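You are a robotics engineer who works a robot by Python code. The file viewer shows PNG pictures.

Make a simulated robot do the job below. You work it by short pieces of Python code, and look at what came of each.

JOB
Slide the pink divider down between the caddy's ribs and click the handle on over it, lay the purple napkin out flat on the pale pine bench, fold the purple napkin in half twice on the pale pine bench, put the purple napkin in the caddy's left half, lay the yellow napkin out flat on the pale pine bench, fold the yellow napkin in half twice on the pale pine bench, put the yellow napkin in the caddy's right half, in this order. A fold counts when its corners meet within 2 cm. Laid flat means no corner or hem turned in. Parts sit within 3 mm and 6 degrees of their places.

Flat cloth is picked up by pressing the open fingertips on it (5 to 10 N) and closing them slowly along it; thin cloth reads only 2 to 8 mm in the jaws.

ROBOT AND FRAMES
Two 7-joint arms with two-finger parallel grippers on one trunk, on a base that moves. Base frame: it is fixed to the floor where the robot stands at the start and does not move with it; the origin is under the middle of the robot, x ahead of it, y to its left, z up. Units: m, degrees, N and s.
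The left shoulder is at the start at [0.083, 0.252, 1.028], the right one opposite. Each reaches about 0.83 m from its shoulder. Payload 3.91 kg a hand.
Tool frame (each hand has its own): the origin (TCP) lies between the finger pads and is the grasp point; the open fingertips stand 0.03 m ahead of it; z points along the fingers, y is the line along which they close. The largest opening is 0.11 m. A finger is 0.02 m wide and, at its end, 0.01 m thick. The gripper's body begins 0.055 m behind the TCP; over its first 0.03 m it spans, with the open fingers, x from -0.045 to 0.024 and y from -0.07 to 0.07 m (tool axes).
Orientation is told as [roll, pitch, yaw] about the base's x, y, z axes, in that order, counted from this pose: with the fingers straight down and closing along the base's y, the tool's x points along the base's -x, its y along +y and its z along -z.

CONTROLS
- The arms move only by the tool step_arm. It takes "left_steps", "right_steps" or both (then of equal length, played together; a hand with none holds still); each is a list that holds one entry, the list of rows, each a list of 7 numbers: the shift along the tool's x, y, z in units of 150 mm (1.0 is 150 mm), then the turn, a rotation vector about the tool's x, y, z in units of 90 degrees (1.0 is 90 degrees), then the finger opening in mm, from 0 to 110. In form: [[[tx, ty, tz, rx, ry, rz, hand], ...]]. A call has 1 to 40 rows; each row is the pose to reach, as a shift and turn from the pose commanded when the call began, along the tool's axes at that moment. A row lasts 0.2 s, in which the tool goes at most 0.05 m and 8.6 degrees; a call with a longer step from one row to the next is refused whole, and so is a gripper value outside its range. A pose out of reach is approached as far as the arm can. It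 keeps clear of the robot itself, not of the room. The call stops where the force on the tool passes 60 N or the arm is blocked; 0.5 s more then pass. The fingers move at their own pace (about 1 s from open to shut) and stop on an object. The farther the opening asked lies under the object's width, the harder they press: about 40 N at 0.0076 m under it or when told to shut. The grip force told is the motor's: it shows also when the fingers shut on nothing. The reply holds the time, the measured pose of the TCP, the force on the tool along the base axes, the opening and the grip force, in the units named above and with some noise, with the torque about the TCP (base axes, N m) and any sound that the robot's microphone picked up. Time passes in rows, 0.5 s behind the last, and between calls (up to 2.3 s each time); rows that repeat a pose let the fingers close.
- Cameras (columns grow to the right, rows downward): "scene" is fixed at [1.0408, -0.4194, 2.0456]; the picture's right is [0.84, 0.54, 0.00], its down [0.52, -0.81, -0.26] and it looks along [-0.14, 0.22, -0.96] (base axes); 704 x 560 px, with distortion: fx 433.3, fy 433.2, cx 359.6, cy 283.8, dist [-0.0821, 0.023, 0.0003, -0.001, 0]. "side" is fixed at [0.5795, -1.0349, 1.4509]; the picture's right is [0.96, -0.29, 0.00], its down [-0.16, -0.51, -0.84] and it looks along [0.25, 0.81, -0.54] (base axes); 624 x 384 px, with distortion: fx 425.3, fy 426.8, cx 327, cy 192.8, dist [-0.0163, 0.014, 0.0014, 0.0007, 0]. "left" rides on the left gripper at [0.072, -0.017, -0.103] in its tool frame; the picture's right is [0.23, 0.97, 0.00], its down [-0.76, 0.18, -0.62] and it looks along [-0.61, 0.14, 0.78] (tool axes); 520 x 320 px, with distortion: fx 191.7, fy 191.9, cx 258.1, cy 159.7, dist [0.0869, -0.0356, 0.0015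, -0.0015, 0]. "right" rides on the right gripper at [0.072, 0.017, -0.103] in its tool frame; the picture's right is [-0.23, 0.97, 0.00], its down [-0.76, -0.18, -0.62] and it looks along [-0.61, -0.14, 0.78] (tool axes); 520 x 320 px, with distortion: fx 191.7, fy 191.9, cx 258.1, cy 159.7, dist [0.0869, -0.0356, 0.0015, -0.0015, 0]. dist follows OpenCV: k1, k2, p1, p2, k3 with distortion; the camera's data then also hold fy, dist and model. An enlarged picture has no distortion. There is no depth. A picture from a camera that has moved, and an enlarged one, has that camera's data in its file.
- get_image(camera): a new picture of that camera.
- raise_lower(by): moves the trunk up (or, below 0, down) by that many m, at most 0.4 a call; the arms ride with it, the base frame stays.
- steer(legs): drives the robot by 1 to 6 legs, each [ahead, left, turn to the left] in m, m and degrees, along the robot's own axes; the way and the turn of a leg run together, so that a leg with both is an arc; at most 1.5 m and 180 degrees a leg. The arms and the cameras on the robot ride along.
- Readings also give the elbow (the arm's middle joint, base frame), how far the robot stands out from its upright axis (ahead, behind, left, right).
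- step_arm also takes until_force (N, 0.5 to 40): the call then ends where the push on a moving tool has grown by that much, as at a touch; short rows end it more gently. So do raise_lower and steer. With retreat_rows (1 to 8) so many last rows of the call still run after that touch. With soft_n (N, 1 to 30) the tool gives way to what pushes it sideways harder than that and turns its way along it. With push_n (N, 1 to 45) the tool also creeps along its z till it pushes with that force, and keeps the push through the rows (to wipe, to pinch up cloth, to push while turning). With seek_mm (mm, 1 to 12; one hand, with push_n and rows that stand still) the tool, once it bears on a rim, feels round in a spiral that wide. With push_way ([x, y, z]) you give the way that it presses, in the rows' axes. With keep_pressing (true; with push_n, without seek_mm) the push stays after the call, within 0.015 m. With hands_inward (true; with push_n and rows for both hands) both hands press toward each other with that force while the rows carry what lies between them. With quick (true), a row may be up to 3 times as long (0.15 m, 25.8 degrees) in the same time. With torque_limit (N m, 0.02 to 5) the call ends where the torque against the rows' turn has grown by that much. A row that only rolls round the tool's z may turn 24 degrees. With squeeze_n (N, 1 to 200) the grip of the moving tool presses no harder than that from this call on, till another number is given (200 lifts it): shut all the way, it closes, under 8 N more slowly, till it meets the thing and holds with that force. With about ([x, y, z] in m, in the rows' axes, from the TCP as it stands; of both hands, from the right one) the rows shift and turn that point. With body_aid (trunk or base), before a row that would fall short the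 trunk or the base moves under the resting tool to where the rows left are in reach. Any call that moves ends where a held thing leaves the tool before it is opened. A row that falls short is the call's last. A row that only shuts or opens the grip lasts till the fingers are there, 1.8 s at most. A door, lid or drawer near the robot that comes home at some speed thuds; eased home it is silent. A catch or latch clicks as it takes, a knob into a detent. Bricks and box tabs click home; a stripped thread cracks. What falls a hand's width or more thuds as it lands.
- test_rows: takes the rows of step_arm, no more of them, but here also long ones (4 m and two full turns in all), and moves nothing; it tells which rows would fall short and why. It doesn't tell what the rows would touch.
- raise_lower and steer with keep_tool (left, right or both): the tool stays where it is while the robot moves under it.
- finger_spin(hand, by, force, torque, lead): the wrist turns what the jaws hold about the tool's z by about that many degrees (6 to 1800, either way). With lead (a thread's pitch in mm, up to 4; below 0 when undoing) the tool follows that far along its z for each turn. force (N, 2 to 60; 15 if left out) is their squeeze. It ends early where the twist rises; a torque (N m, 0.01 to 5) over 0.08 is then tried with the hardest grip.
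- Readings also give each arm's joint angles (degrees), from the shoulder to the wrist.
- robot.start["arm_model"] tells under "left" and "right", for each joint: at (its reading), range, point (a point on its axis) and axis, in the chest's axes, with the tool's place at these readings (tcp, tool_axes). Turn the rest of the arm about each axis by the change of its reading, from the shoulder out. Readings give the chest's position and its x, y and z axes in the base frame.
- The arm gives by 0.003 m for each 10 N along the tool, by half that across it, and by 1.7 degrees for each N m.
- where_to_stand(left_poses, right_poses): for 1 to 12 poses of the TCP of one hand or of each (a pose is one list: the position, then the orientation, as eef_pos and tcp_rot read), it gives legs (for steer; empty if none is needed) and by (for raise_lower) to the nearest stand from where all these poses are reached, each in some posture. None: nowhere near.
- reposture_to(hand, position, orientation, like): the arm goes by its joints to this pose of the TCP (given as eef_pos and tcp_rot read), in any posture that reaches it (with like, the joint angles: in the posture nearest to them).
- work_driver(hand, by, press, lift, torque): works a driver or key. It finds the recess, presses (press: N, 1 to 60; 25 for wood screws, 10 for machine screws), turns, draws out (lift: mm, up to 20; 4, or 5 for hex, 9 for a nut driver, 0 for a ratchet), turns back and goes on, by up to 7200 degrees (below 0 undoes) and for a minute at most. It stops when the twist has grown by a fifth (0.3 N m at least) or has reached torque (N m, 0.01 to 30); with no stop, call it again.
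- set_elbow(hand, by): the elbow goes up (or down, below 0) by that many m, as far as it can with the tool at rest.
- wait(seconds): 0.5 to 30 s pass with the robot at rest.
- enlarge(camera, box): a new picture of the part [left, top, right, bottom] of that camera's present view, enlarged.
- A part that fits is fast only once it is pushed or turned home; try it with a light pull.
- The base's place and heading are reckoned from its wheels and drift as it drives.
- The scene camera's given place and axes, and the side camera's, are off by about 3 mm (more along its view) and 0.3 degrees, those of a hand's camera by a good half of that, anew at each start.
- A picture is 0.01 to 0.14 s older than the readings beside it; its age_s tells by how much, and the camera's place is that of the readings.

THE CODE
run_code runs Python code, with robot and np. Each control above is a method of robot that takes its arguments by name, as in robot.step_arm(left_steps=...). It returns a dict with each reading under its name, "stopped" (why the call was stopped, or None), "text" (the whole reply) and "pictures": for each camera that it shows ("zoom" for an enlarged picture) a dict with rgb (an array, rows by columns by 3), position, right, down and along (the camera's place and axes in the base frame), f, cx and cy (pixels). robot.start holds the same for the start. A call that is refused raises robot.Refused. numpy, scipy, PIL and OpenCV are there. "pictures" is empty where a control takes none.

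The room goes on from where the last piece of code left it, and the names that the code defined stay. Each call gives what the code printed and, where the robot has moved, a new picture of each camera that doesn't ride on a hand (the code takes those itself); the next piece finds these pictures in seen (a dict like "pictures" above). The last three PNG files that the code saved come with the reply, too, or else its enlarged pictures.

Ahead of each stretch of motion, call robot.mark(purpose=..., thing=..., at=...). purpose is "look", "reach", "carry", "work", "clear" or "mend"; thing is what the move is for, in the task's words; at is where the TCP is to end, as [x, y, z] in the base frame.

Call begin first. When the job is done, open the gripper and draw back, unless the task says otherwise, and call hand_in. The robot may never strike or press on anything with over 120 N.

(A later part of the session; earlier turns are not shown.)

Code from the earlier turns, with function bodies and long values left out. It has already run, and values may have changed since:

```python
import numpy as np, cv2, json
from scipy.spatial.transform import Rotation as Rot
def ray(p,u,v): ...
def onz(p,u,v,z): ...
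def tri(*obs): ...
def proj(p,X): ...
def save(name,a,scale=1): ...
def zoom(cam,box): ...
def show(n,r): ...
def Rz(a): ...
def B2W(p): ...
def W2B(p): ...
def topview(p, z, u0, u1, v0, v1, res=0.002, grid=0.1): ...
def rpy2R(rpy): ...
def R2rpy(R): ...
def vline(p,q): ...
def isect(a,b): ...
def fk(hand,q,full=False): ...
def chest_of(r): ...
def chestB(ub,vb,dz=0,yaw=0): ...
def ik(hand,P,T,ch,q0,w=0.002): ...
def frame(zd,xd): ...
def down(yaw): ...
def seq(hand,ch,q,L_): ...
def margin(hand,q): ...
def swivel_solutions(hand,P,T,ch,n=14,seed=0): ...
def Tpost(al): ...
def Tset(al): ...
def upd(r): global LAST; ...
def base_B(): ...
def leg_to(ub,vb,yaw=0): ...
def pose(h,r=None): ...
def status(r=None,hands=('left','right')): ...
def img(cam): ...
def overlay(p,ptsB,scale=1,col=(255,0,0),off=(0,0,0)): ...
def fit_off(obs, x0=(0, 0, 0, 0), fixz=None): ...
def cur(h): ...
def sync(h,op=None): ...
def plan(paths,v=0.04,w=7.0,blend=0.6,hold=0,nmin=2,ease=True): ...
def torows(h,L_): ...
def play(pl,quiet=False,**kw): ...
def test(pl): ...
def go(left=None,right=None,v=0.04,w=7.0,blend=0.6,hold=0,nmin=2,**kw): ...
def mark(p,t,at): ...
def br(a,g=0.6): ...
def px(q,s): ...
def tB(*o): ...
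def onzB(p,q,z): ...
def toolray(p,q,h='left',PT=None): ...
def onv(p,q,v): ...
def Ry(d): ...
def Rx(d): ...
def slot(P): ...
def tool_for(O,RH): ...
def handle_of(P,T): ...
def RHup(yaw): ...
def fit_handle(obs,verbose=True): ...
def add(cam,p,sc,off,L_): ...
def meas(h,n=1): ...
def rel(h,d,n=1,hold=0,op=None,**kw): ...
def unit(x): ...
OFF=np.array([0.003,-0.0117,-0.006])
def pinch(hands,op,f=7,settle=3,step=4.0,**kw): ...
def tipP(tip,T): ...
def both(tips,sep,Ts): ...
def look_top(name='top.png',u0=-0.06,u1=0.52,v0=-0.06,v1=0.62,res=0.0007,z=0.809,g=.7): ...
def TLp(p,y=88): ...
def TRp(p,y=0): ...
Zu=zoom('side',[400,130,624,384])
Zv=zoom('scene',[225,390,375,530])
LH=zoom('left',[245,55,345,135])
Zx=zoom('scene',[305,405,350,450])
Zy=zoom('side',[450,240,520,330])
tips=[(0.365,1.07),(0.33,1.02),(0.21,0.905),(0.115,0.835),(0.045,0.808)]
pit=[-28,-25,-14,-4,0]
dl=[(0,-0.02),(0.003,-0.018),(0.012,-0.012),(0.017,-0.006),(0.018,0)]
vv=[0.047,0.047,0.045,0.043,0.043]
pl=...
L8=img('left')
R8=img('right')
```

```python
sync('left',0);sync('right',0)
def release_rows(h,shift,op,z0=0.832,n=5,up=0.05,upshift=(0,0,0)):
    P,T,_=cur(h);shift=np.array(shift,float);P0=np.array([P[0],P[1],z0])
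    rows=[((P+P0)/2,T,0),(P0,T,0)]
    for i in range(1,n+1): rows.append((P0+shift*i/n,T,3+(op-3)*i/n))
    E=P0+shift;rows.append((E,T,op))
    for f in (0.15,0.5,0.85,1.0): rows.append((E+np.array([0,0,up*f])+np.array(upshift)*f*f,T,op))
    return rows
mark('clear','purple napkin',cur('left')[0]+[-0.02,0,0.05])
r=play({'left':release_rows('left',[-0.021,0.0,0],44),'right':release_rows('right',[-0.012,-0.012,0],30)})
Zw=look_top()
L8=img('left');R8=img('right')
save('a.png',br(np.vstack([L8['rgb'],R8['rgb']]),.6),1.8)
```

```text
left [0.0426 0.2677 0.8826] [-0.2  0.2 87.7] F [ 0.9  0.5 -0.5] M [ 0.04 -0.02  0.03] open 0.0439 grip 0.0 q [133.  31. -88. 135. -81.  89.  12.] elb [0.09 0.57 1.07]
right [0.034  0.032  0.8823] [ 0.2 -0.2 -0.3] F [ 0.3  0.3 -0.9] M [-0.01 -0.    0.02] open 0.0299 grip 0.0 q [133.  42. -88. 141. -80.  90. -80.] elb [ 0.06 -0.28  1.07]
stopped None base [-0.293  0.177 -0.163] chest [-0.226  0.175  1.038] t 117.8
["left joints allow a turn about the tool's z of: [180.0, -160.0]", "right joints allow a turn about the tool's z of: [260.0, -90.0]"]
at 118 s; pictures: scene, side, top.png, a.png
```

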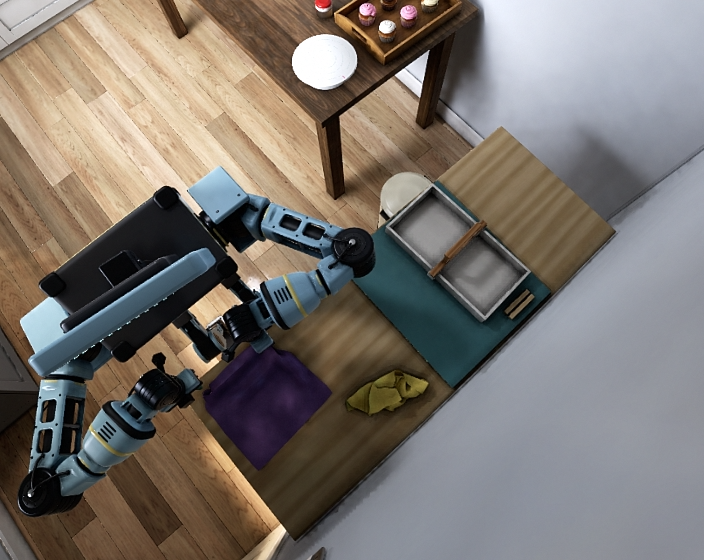

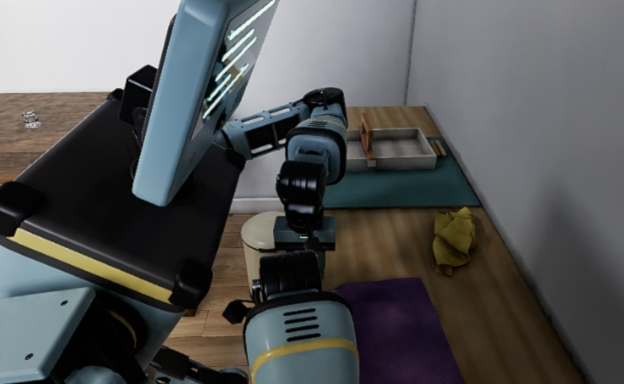

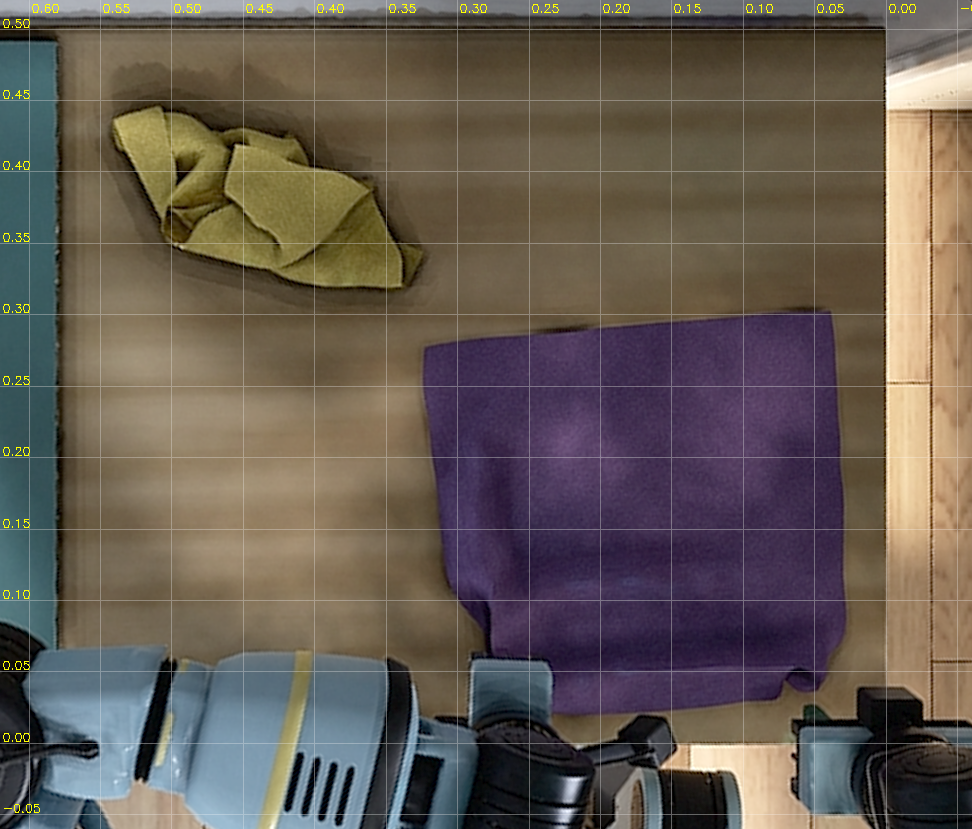

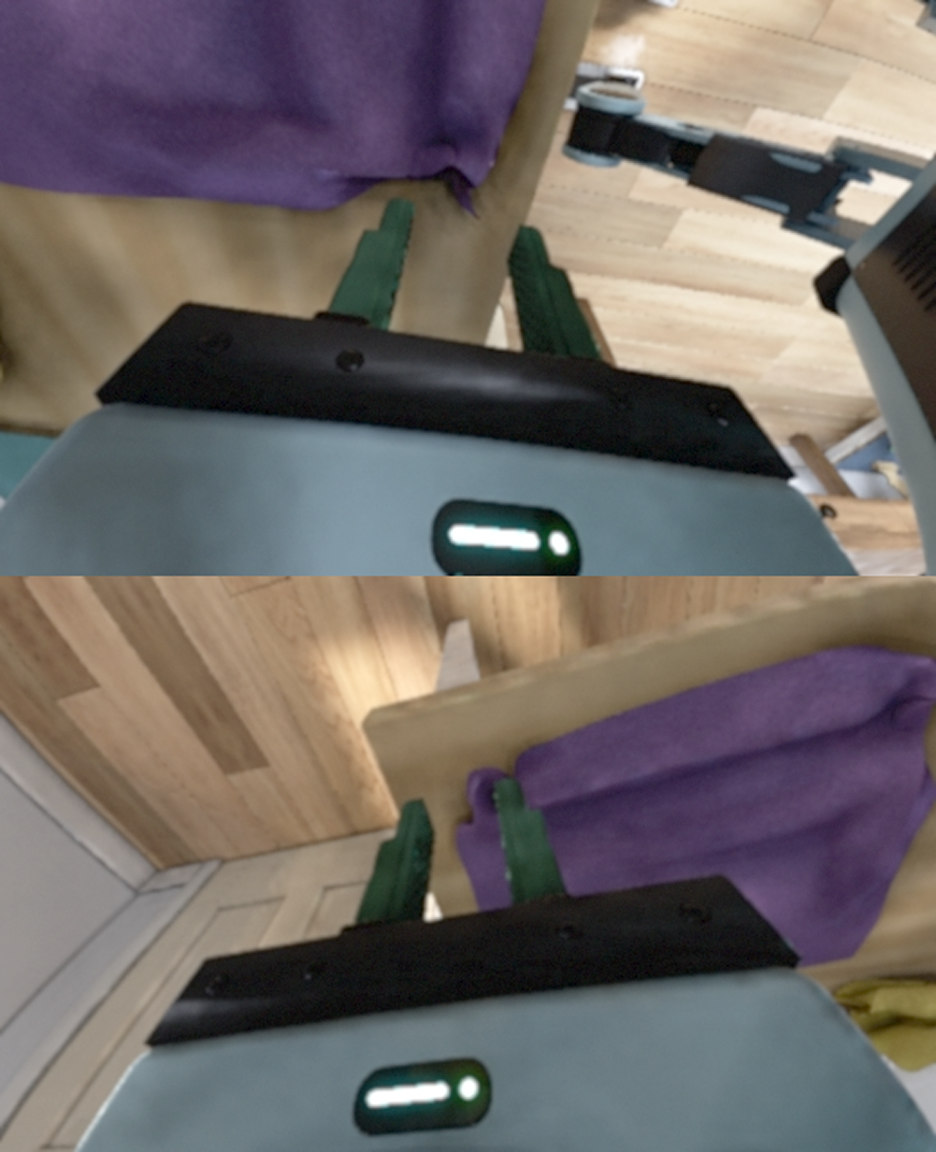

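```python
LH=zoom('left',[165,55,285,135]);save('a.png',br(LH['rgb'],.55),2)
RI=zoom('right',[235,80,325,170]);save('b.png',br(RI['rgb'],.55),2)
Zx=zoom('scene',[192,375,232,415]);Zx2=zoom('scene',[252,330,292,370]);save('c.png',br(np.hstack([Zx['rgb'],Zx2['rgb']]),.5))
```

```text
at 118 s; pictures: a.png, b.png, c.png
```

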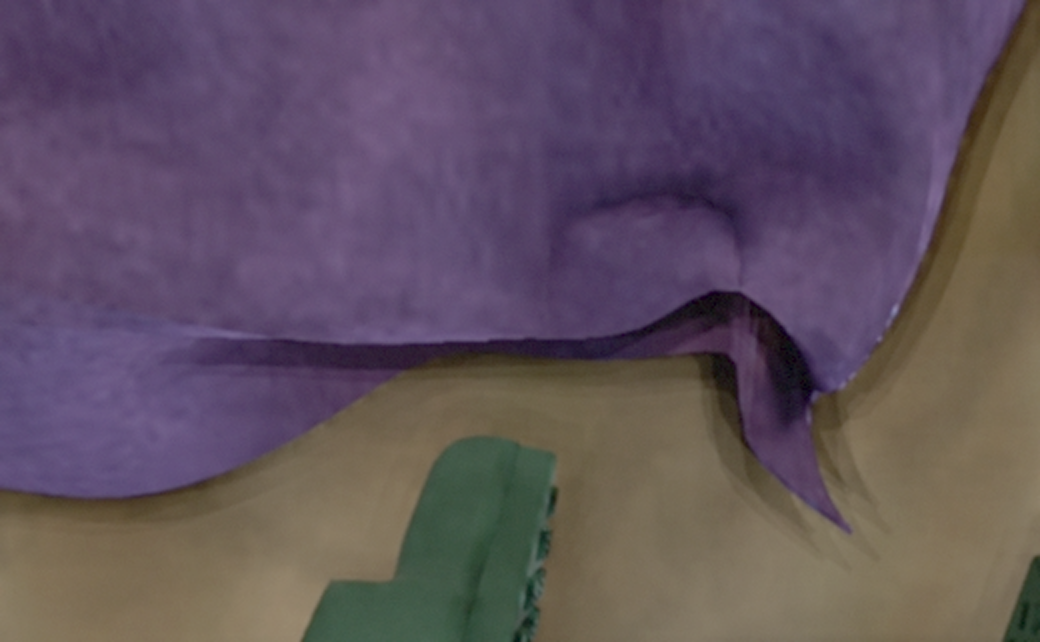

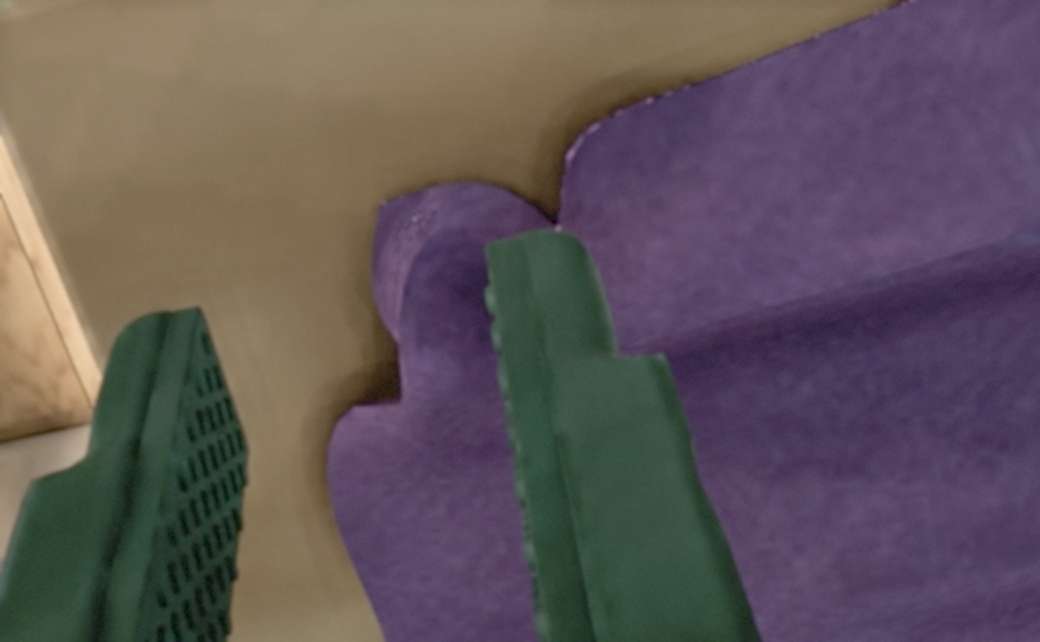

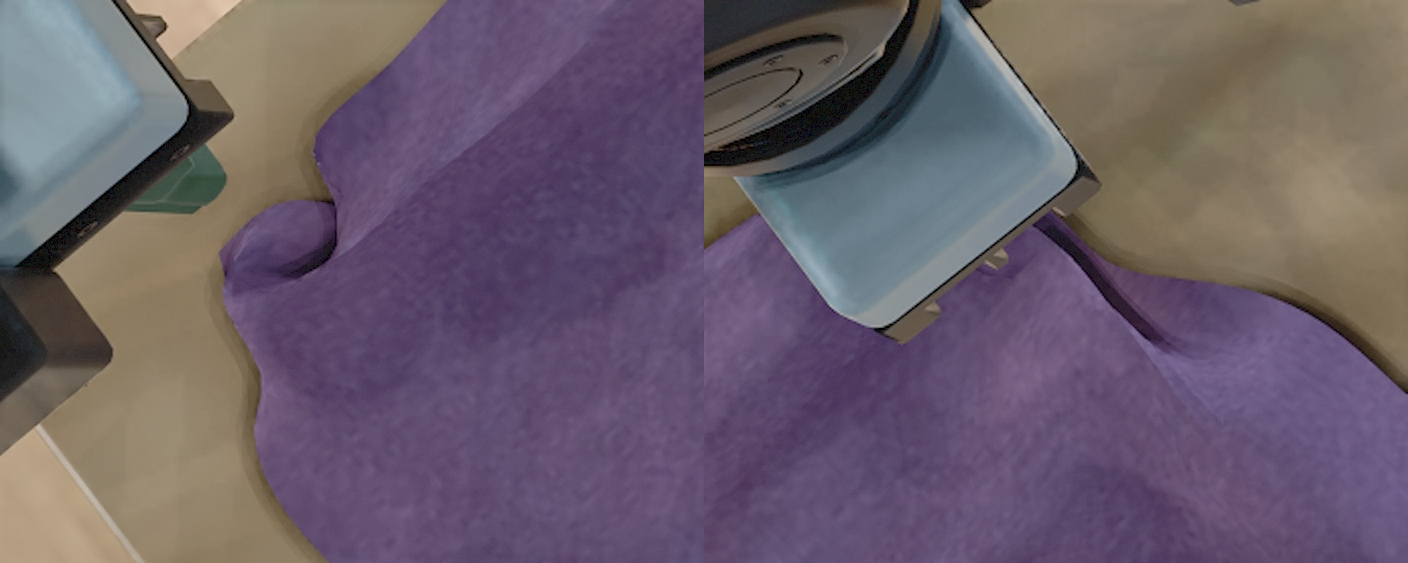

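```python
for q in [(850,531),(745,440),(810,400),(730,352),(440,355),(100,497),(720,292),(500,340),(900,305)]: print('L',q,onzB(LH,px(q,2),0.802),onzB(LH,px(q,2),0.81))
print('R tip',tB((RI,*px((380,204),2)),(Zx,220,255)),onzB(Zx,(220,255),0.812)+OFF)
for q in [(380,204),(470,183),(555,222),(398,340),(328,450),(565,160)]: print('R',q,onzB(RI,px(q,2),0.802),onzB(RI,px(q,2),0.81))
for q in [(220,255),(300,200),(335,250),(260,380),(255,435),(315,150)]: print('S',q,onzB(Zx,q,0.812)+OFF)
```

```text
L (850, 531) [0.0302 0.2849 0.802 ] [0.0314 0.281  0.81  ]
L (745, 440) [0.0457 0.2752 0.802 ] [0.0462 0.2717 0.81  ]
L (810, 400) [0.0388 0.2686 0.802 ] [0.0396 0.2654 0.81  ]
L (730, 352) [0.0494 0.2646 0.802 ] [0.0497 0.2615 0.81  ]
L (440, 355) [0.0835 0.2716 0.802 ] [0.0823 0.2682 0.81  ]
L (100, 497) [0.1249 0.2984 0.802 ] [0.122  0.2939 0.81  ]
L (720, 292) [0.0518 0.2577 0.802 ] [0.052 0.255 0.81 ]
L (500, 340) [0.0766 0.2684 0.802 ] [0.0757 0.2651 0.81  ]
L (900, 305) [0.0308 0.2552 0.802 ] [0.0319 0.2526 0.81  ]
R tip (array([0.0382, 0.0401, 0.8035]), [6.3, 6.3]) [0.0421 0.0368 0.806 ]
R (380, 204) [0.0409 0.0339 0.802 ] [0.0374 0.0346 0.81  ]
R (470, 183) [0.0408 0.0468 0.802 ] [0.0373 0.0469 0.81  ]
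R (555, 222) [0.0494 0.0575 0.802 ] [0.0455 0.0571 0.81  ]
R (398, 340) [0.0627 0.0316 0.802 ] [0.0582 0.0324 0.81  ]
R (328, 450) [0.0795 0.0164 0.802 ] [0.0743 0.0178 0.81  ]
R (565, 160) [0.0406 0.0602 0.802 ] [0.0371 0.0597 0.81  ]
S (220, 255) [0.0421 0.0368 0.806 ]
S (300, 200) [0.0442 0.0555 0.806 ]
S (335, 250) [0.0569 0.0549 0.806 ]
S (260, 380) [0.0674 0.0284 0.806 ]
S (255, 435) [0.0754 0.0213 0.806 ]
S (315, 150) [0.0382 0.0637 0.806 ]
at 118 s; pictures: none, as the robot has not moved
```

```python
sync('left',44);sync('right',30)
def tilt(dirv,deg,yaw):
    d=unit([dirv[0],dirv[1],0]);return Rot.from_rotvec(np.cross([0,0,-1.],d)*np.radians(deg)).as_matrix()@down(yaw)
TRs=tilt([-1,-0.6],8,0);TLs=down(88)
l0=np.array([0.034,0.282,0.808]);l1=np.array([0.013,0.298,0.808]);r0=np.array([0.046,0.038,0.809]);r1=np.array([0.032,0.003,0.809])
pl=plan({'left':[(tipP(l0+[0,0,0.02],TLs),TLs,0),(tipP(l0,TLs),TLs,0)],'right':[(tipP(r0+[0,0,0.02],TRs),TRs,0),(tipP(r0,TRs),TRs,0)]},v=[0.015,0.012],blend=0.3)
test(plan({'left':[(tipP(l1,TLs),TLs,0)],'right':[(tipP(r1,TRs),TRs,0)]}))
mark('work','purple napkin',tipP(l1,TLs))
r=play(pl)
LH=zoom('left',[185,65,325,165]);save('a.png',br(LH['rgb'],.55),2)
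RI=zoom('right',[195,65,335,165]);save('b.png',br(RI['rgb'],.55),2)
```

```text
4 rows: every row is in reach
left [0.0332 0.2841 0.8375] [ 0.1  0.  88. ] F [ 0.3  0.1 -0.3] M [ 0.02 -0.01  0.  ] open 0.0002 grip 31.6 q [129.  34. -93. 139. -88.  87.  12.] elb [0.08 0.59 1.04]
right [0.0496 0.039  0.84  ] [-4.3  6.4 -0.2] F [-0.2  0.4 -0.6] M [-0.04 -0.03  0.02] open 0.0001 grip 31.1 q [129.  37. -94. 134. -81.  90. -84.] elb [ 0.07 -0.25  1.04]
stopped None base [-0.293  0.177 -0.163] chest [-0.226  0.175  1.035] t 119.4
["left joints allow a turn about the tool's z of: [180.0, -160.0]", "right joints allow a turn about the tool's z of: [260.0, -90.0]"]
at 119 s; pictures: scene, side, a.png, b.png
```

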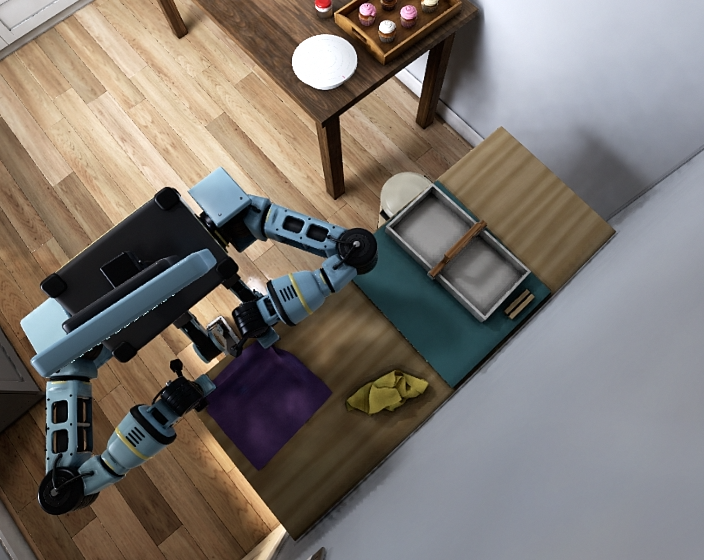

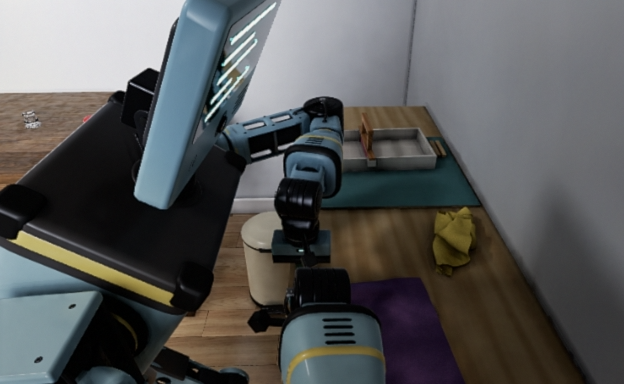

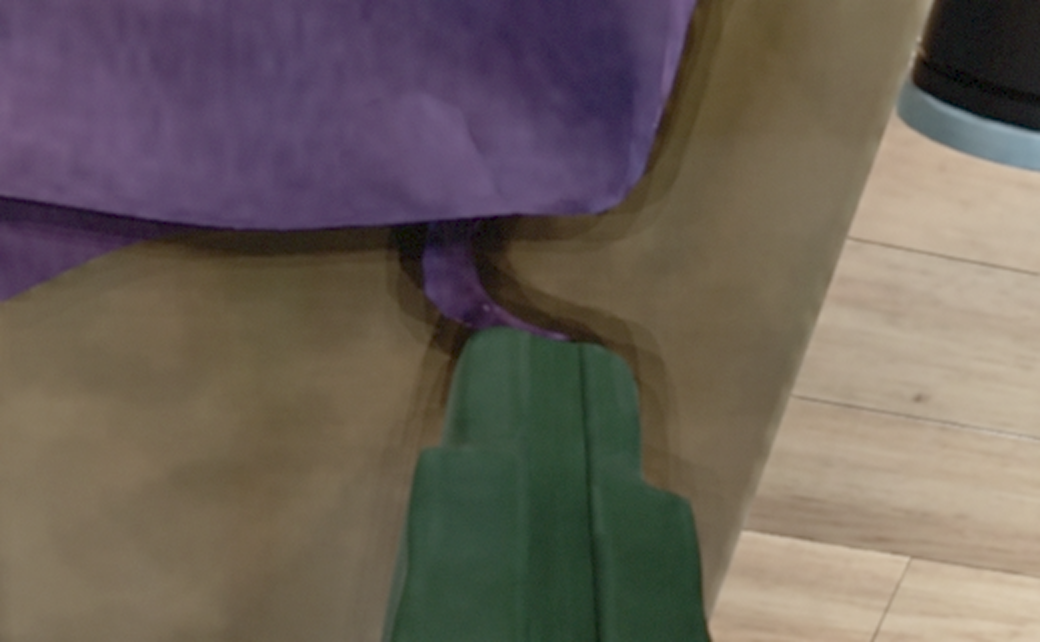

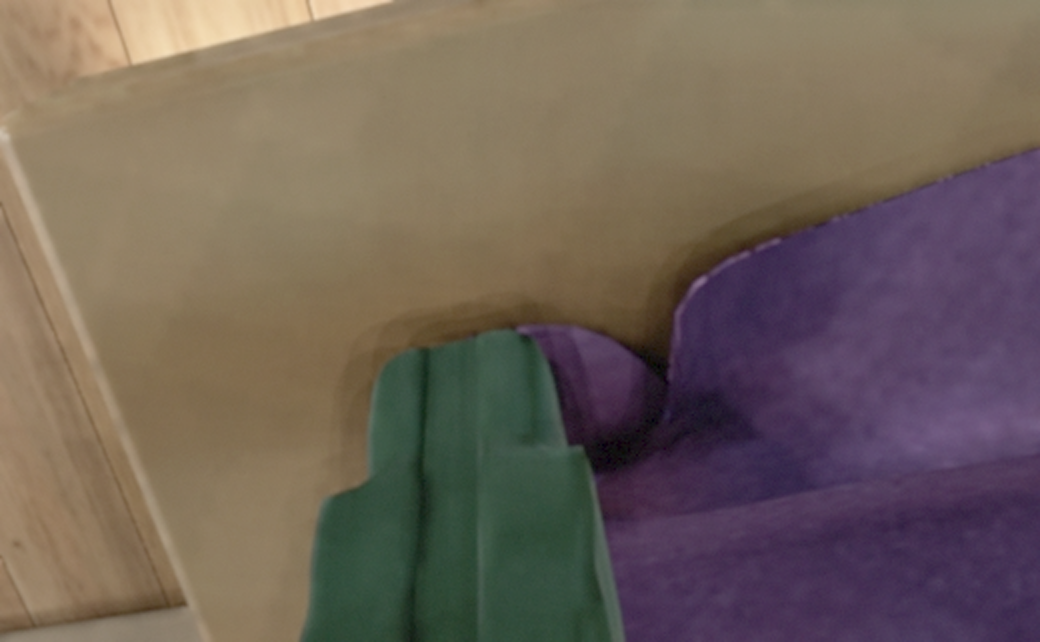

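```python
PL,TL,_=cur('left');PR,TR,_=cur('right')
dl_=l1-l0;dr_=r1-r0
fr=[0,0,0,0,0.1,0.25,0.42,0.6,0.78,0.92,1.0]
r=play({'left':[(PL+dl_*f,TL,0) for f in fr],'right':[(PR+dr_*f,TR,0) for f in fr]},push_n=4)
PL,TL,_=cur('left');PR,TR,_=cur('right')
r=go(left=[(PL+[0.0,0,0.02],TL,0),(PL+[0.02,0.0,0.06],TL,0)],right=[(PR+[0.0,0,0.02],TR,0),(PR+[0.015,0.01,0.06],TR,0)],v=[0.015,0.03])
Zw=look_top(u1=0.36,v1=0.4,res=0.0005)
LH=zoom('left',[120,20,330,165]);save('a.png',br(LH['rgb'],.55),2)
RI=zoom('right',[200,30,400,175]);save('b.png',br(RI['rgb'],.55),2)
```

```text
left [0.0154 0.2976 0.8307] [-0.2  0.2 88. ] F [ 3.3 -1.4  5.8] M [ 0.   -0.08 -0.02] open 0.0002 grip 30.7 q [128.  37. -94. 144. -90.  87.  15.] elb [0.07 0.6  1.04]
right [0.0345 0.0028 0.8331] [-4.2  6.4 -0.2] F [0.5 0.3 1.6] M [ 0.01 -0.01 -0.01] open 0.0001 grip 30.9 q [128.  45. -94. 139. -83.  90. -86.] elb [ 0.05 -0.29  1.04]
stopped None base [-0.293  0.178 -0.163] chest [-0.226  0.175  1.035] t 122.0
["left joints allow a turn about the tool's z of: [180.0, -150.0]", "right joints allow a turn about the tool's z of: [260.0, -80.0]"]
left [0.0325 0.2983 0.8897] [ 0.1  0.  88. ] F [ 0.2 -0.4  0. ] M [0.01 0.04 0.  ] open 0.0002 grip 31.2 q [133.  37. -86. 139. -78.  90.  10.] elb [0.07 0.6  1.07]
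right [0.0487 0.0126 0.8927] [-4.3  6.4 -0.2] F [-0.3  0.7 -0.4] M [-0.01 -0.03  0.02] open 0.0001 grip 31.2 q [135.  43. -89. 134. -72.  94. -88.] elb [ 0.05 -0.28  1.07]
stopped None base [-0.293  0.177 -0.163] chest [-0.226  0.175  1.035] t 123.5
["left joints allow a turn about the tool's z of: [180.0, -170.0]", "right joints allow a turn about the tool's z of: [270.0, -90.0]"]
at 123 s; pictures: scene, side, top.png, a.png, b.png
```

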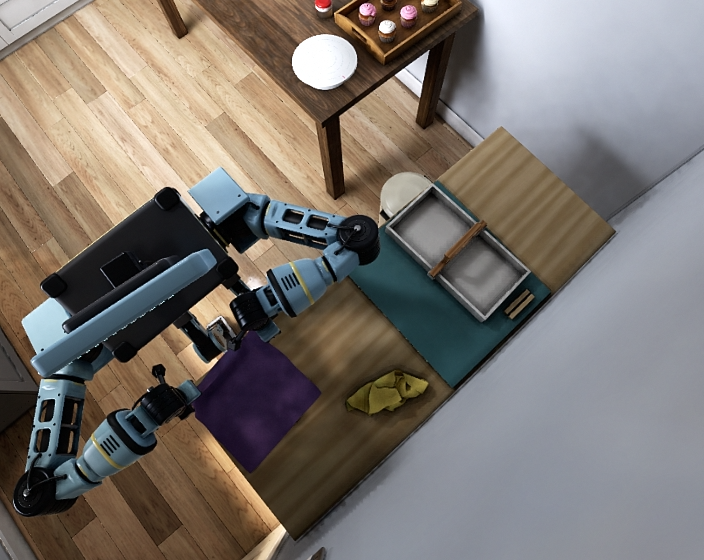

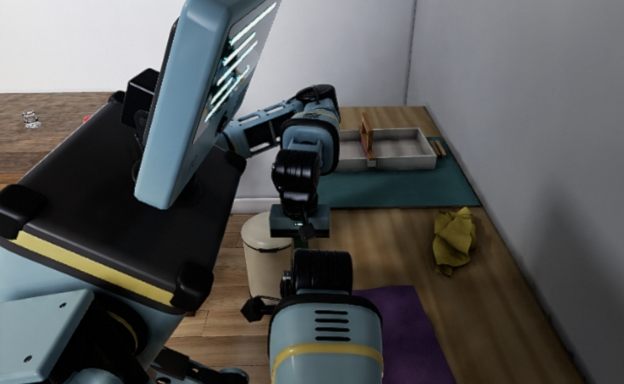

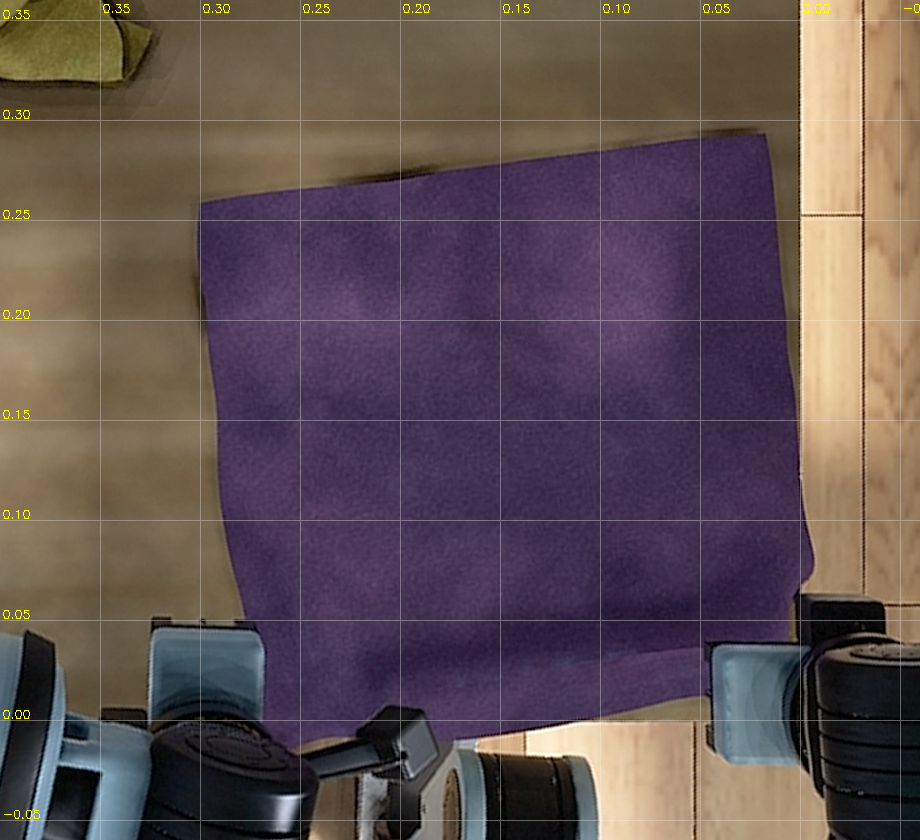

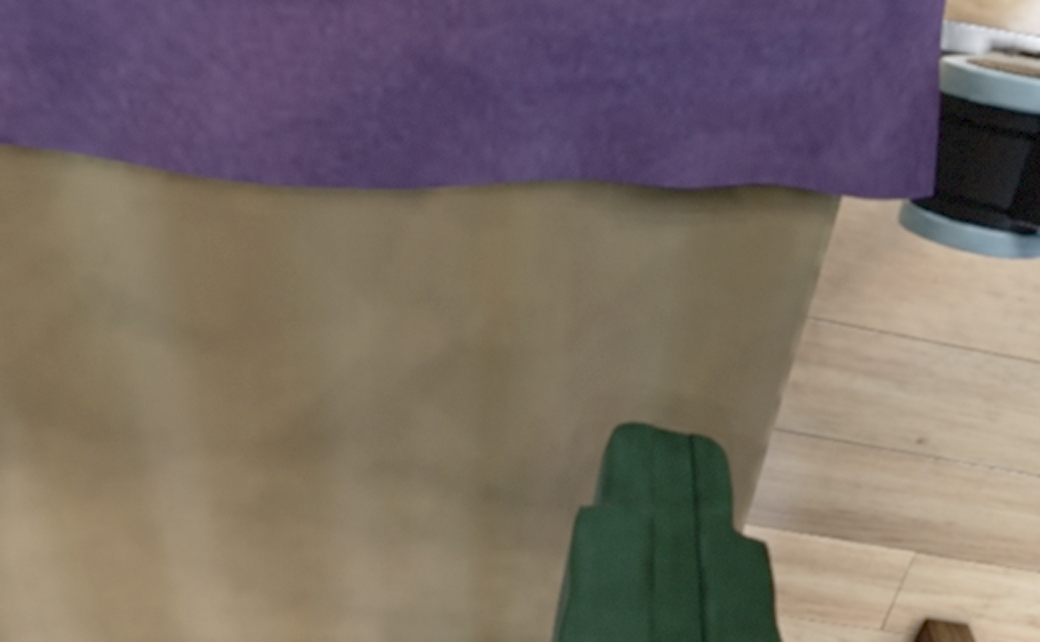

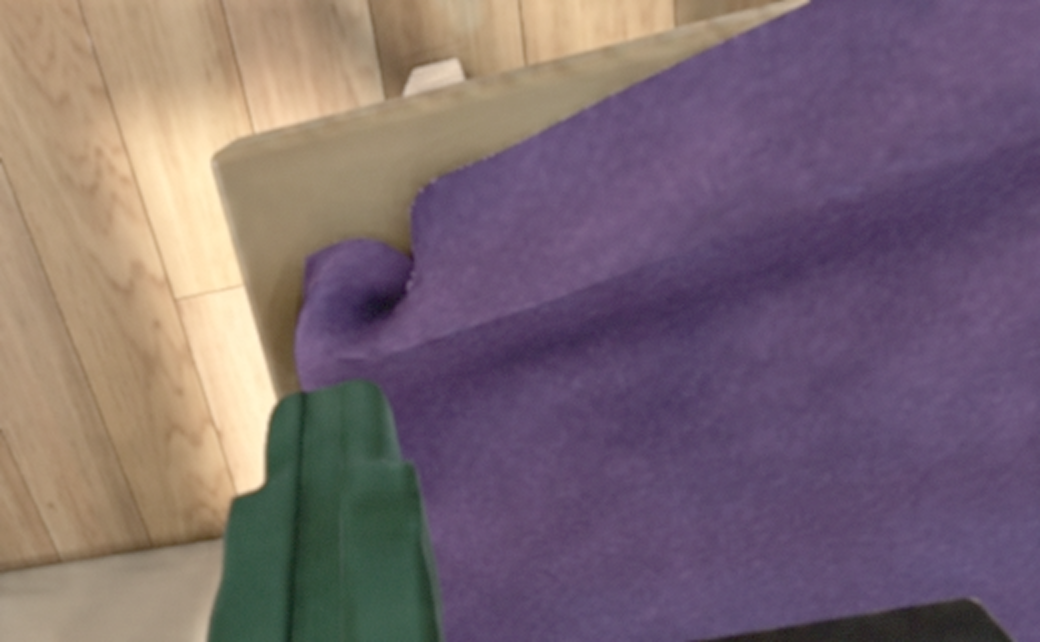

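```python
RI=zoom('right',[240,65,310,125]);save('b.png',br(RI['rgb'],.5),2.4)
g=cv2.cvtColor(RI['rgb'],cv2.COLOR_RGB2GRAY);g=cv2.GaussianBlur(g,(0,0),1.0);g=np.clip((g.astype(float)-8)*4.5,0,255).astype(np.uint8);save('a.png',g,2.4)
```

```text
at 123 s; pictures: b.png, a.png
```

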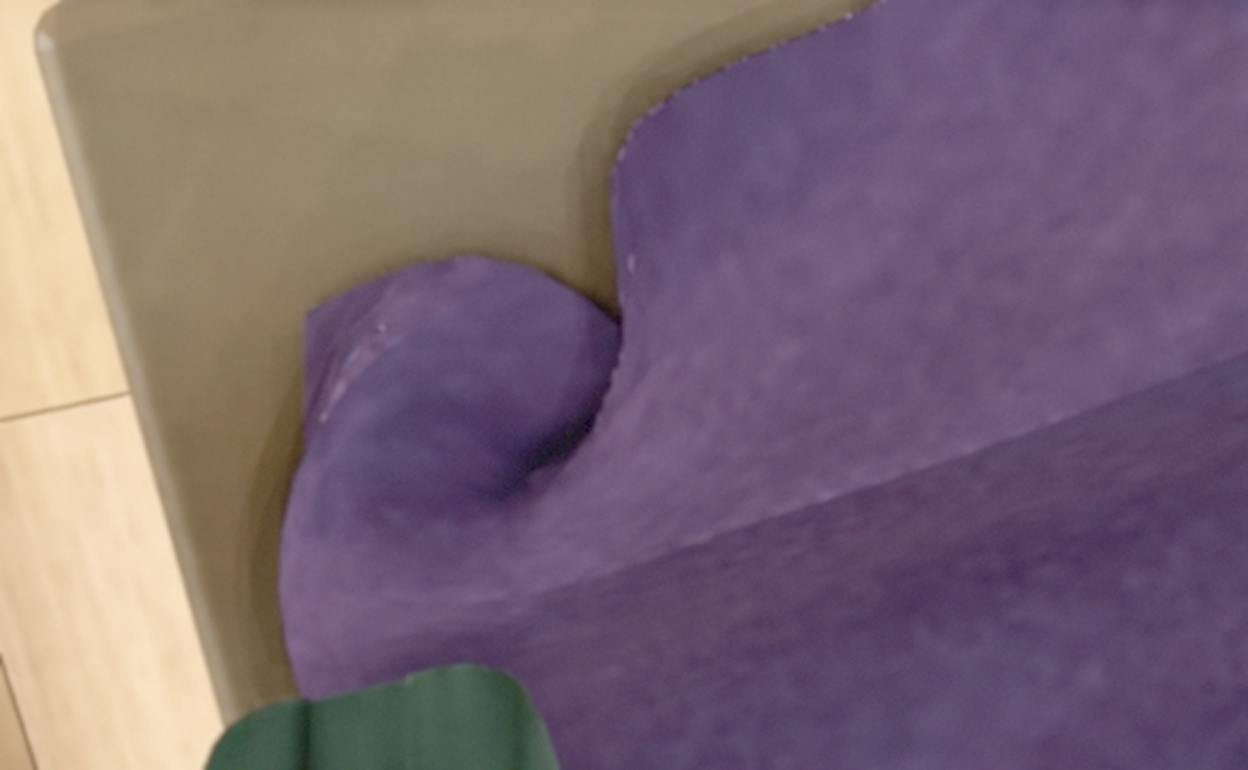

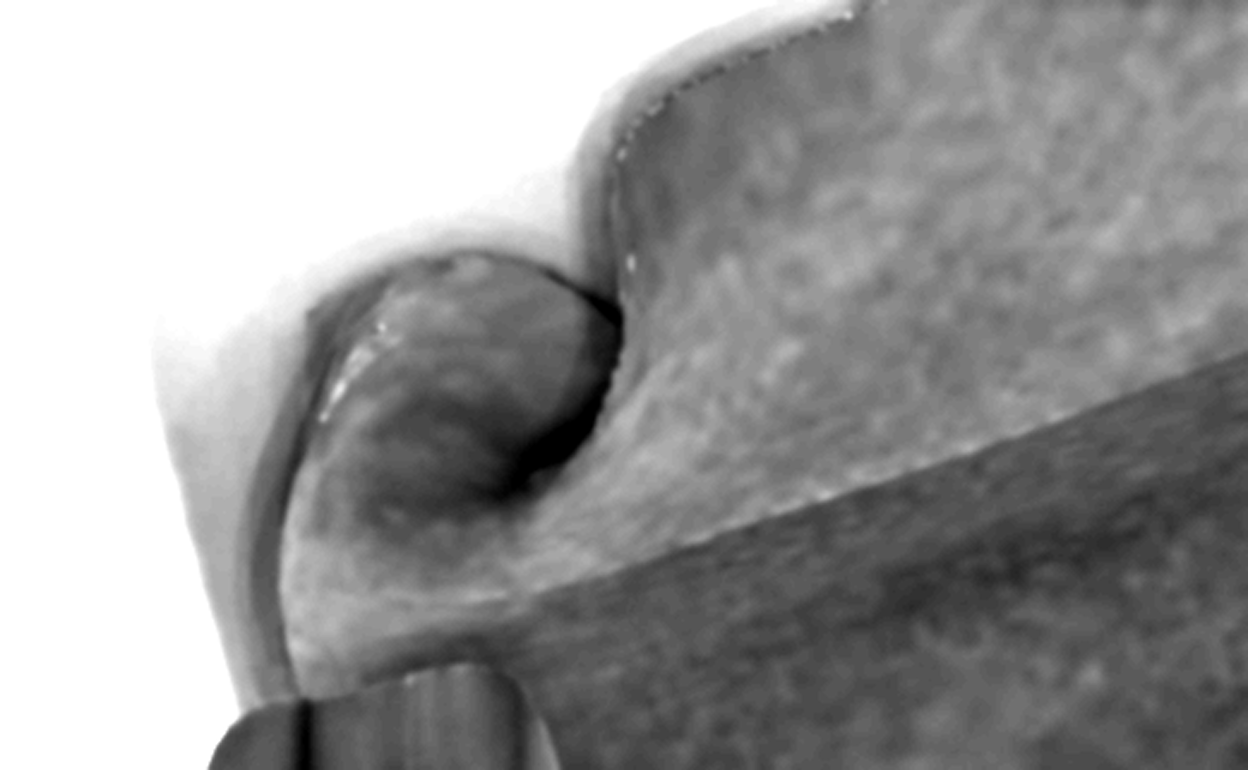

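```python
for q in [(308,313),(470,255),(620,325),(520,490),(620,150),(280,580),(40,35)]: print(q,onzB(RI,px(q,2.4),0.803),onzB(RI,px(q,2.4),0.81))
sync('left',0);sync('right',0)
tipA=onzB(RI,px((308,313),2.4),0.804)+[-0.003,0.002,0]
r0=np.array([tipA[0]+0.002,tipA[1]+0.001,0.809]);l0=np.array([0.055,0.235,0.808])
TRs=tilt([-1,-0.3],4,0)
pl=plan({'left':[(tipP(l0+[0,0,0.02],TLs),TLs,0),(tipP(l0,TLs),TLs,0)],'right':[(tipP(r0+[0,0,0.02],TRs),TRs,0),(tipP(r0,TRs),TRs,0)]},v=[0.03,0.012],blend=0.3);test(pl);print(r0)
```

```text
(308, 313) [0.0276 0.0005 0.803 ] [0.0262 0.0018 0.81  ]
(470, 255) [0.026  0.0136 0.803 ] [0.0246 0.0144 0.81  ]
(620, 325) [0.0332 0.0237 0.803 ] [0.0316 0.0242 0.81  ]
(520, 490) [0.0441 0.0138 0.803 ] [0.0421 0.0146 0.81  ]
(620, 150) [0.021  0.0259 0.803 ] [0.0198 0.0263 0.81  ]
(280, 580) [ 0.0476 -0.0069  0.803 ] [ 0.0454 -0.0053  0.81  ]
(40, 35) [ 0.0046 -0.0142  0.803 ] [ 0.004  -0.0124  0.81  ]
7 rows: every row is in reach
[0.0264 0.0037 0.809 ]
at 123 s; pictures: scene, side
```

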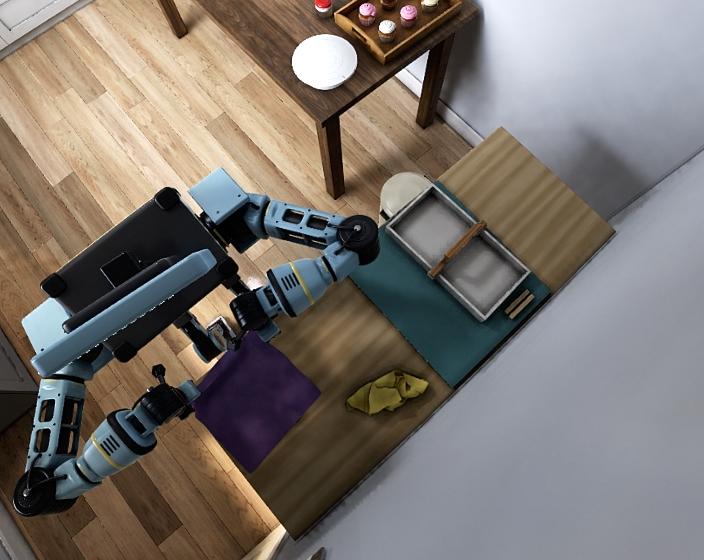

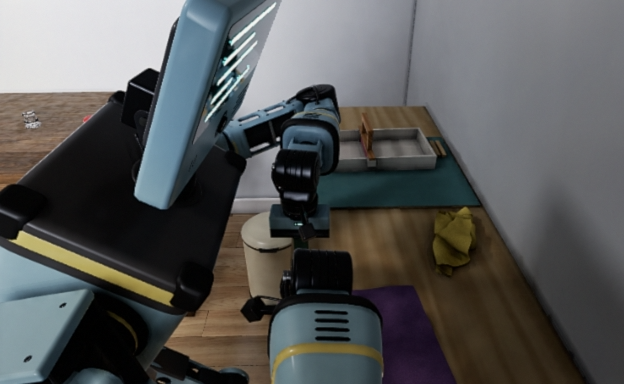

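```python
mark('mend','purple napkin',tipP(l0+[0.022,0.04,-0.006],TLs))
r=play(pl,quiet=True)
PL,TL,_=cur('left');PR,TR,_=cur('right')
fr=[0,0,0,0,0,0.06,0.18,0.32,0.46,0.6,0.74,0.87,0.96,1.0]
r=play({'left':[(PL+np.array([0.02,0.04,0])*f,TL,0) for f in fr],'right':[(PR,TR,0) for f in fr]},push_n=5)
Zw=look_top(u1=0.36,v1=0.4,res=0.0005)
RI=zoom('right',[200,50,400,175]);save('b.png',br(RI['rgb'],.55),2)
```

```text
left [0.0755 0.2746 0.8308] [ 0.   0.3 87.8] F [-1.4 -4.   7.1] M [-0.08  0.06  0.01] open 0.0002 grip 31.1 q [127.  33. -93. 131. -90.  87.   5.] elb [0.08 0.59 1.04]
right [0.0284 0.005  0.8328] [-0.9  4.   0.1] F [0.4 2.6 4.4] M [ 0.09 -0.05  0.02] open 0.0001 grip 30.7 q [127.  47. -93. 142. -86.  88. -85.] elb [ 0.04 -0.3   1.03]
stopped None base [-0.293  0.178 -0.163] chest [-0.226  0.176  1.037] t 128.2
["left joints allow a turn about the tool's z of: [170.0, -160.0]", "right joints allow a turn about the tool's z of: [250.0, -80.0]"]
at 128 s; pictures: scene, side, top.png, b.png
```

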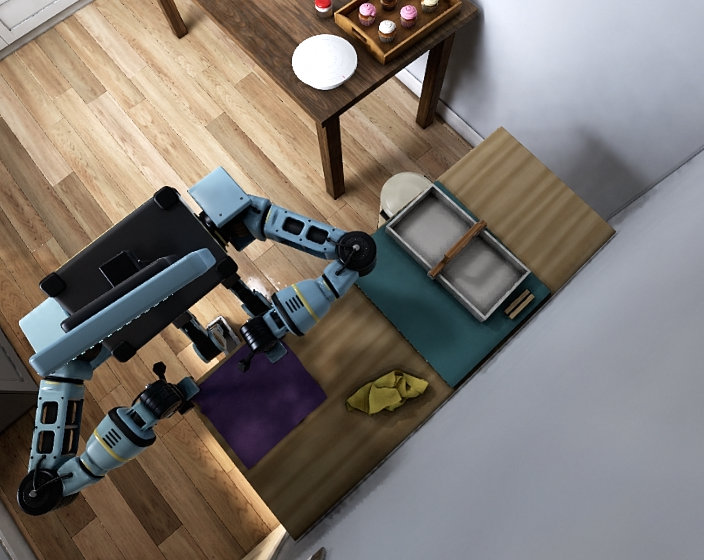

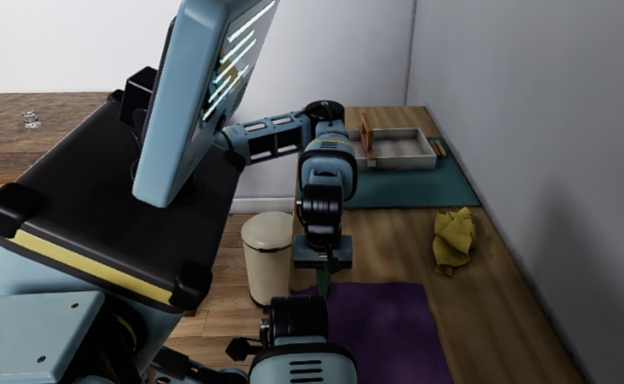

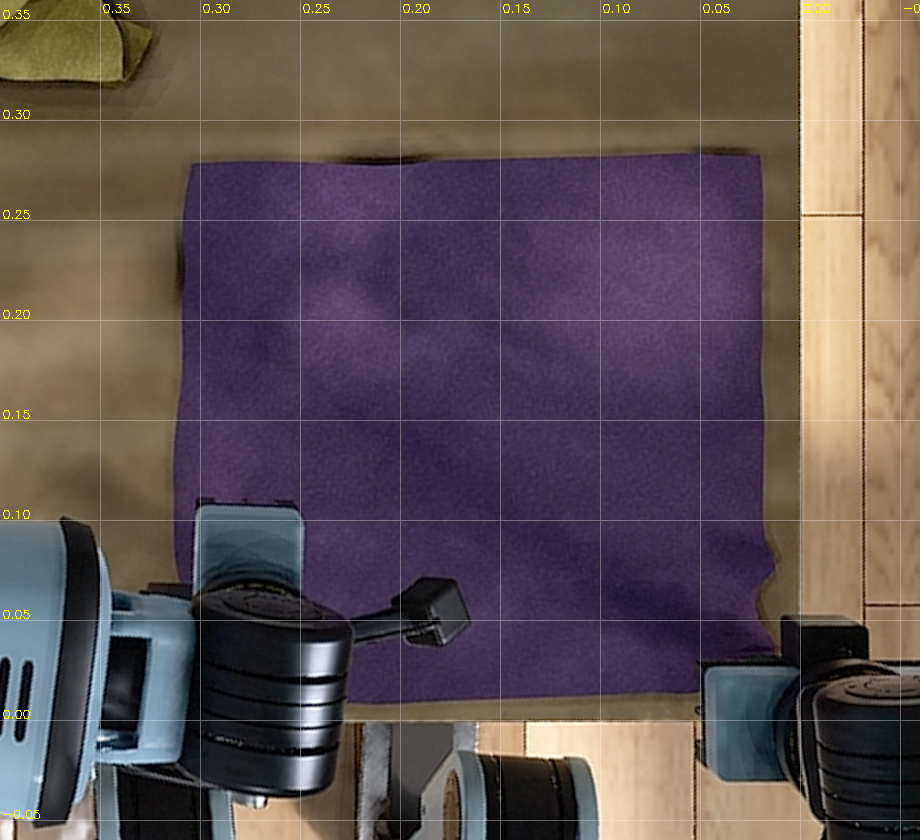

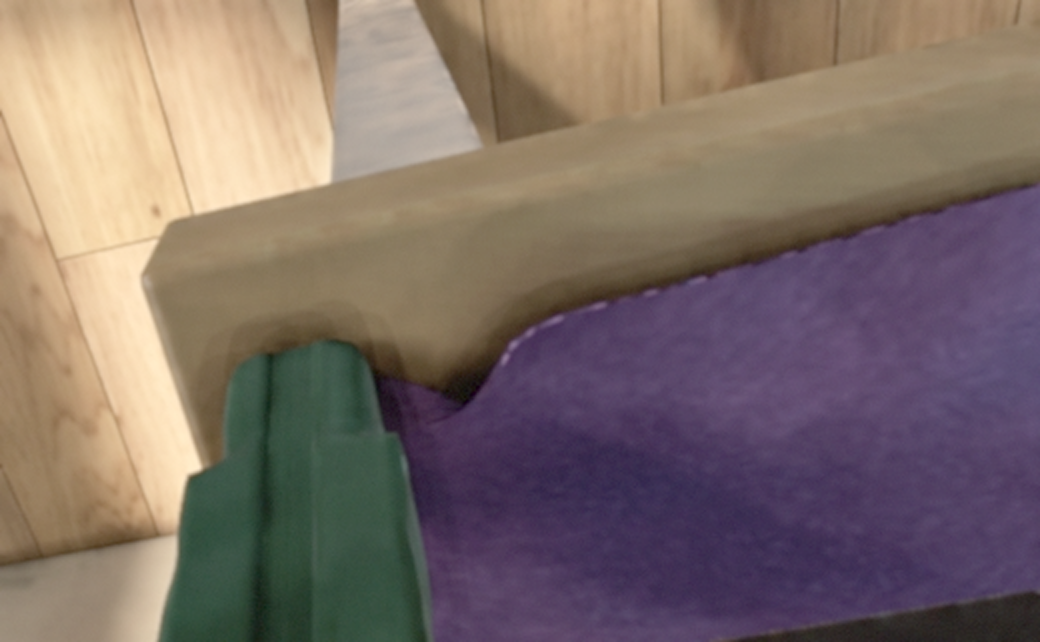

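```python
PL,TL,_=cur('left');PR,TR,_=cur('right')
l0=np.array([0.019,0.20,0.808])
r=go(left=[(PL+[0,-0.002,0.02],TL,0),(tipP(l0+[0,0,0.015],TLs),TLs,0),(tipP(l0,TLs),TLs,0)],v=[0.015,0.035,0.012],blend=0.3)
RI=zoom('right',[200,50,400,175]);save('a.png',br(RI['rgb'],.55),2)
PL,TL,_=cur('left');PR,TR,_=cur('right')
fr=[0,0,0,0,0.06,0.18,0.32,0.46,0.6,0.74,0.87,0.96,1.0]
r=play({'left':[(PL+np.array([-0.002,0.036,0])*f,TL,0) for f in fr],'right':[(PR,TR,0) for f in fr]},push_n=7)
Zw=look_top(u1=0.36,v1=0.4,res=0.0005)
RI=zoom('right',[200,50,400,175]);save('b.png',br(RI['rgb'],.55),2)
```

```text
left [0.0192 0.201  0.8359] [ 0.1 -0.2 88.1] F [0.2 0.3 0.7] M [-0.01  0.01 -0.01] open 0.0002 grip 31.2 q [128.  17. -93. 131. -88.  87.  22.] elb [0.12 0.49 1.04]
stopped None base [-0.293  0.177 -0.163] chest [-0.226  0.176  1.038] t 130.2
["left joints allow a turn about the tool's z of: [190.0, -150.0]"]
left [0.0182 0.2347 0.8315] [-0.2  0.2 87.9] F [-0.5 -4.1  7.9] M [-0.14  0.    0.01] open 0.0002 grip 31.3 q [127.  24. -93. 136. -90.  86.  21.] elb [0.11 0.53 1.04]
right [0.0284 0.0056 0.8325] [-0.8  4.1  0.1] F [-0.2  3.2  7.5] M [ 0.09 -0.05  0.03] open 0.0001 grip 30.2 q [126.  47. -93. 142. -86.  88. -85.] elb [ 0.04 -0.3   1.03]
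stopped None base [-0.293  0.178 -0.163] chest [-0.226  0.176  1.038] t 133.2
["left joints allow a turn about the tool's z of: [190.0, -150.0]", "right joints allow a turn about the tool's z of: [250.0, -80.0]"]
at 133 s; pictures: scene, side, a.png, top.png, b.png
```

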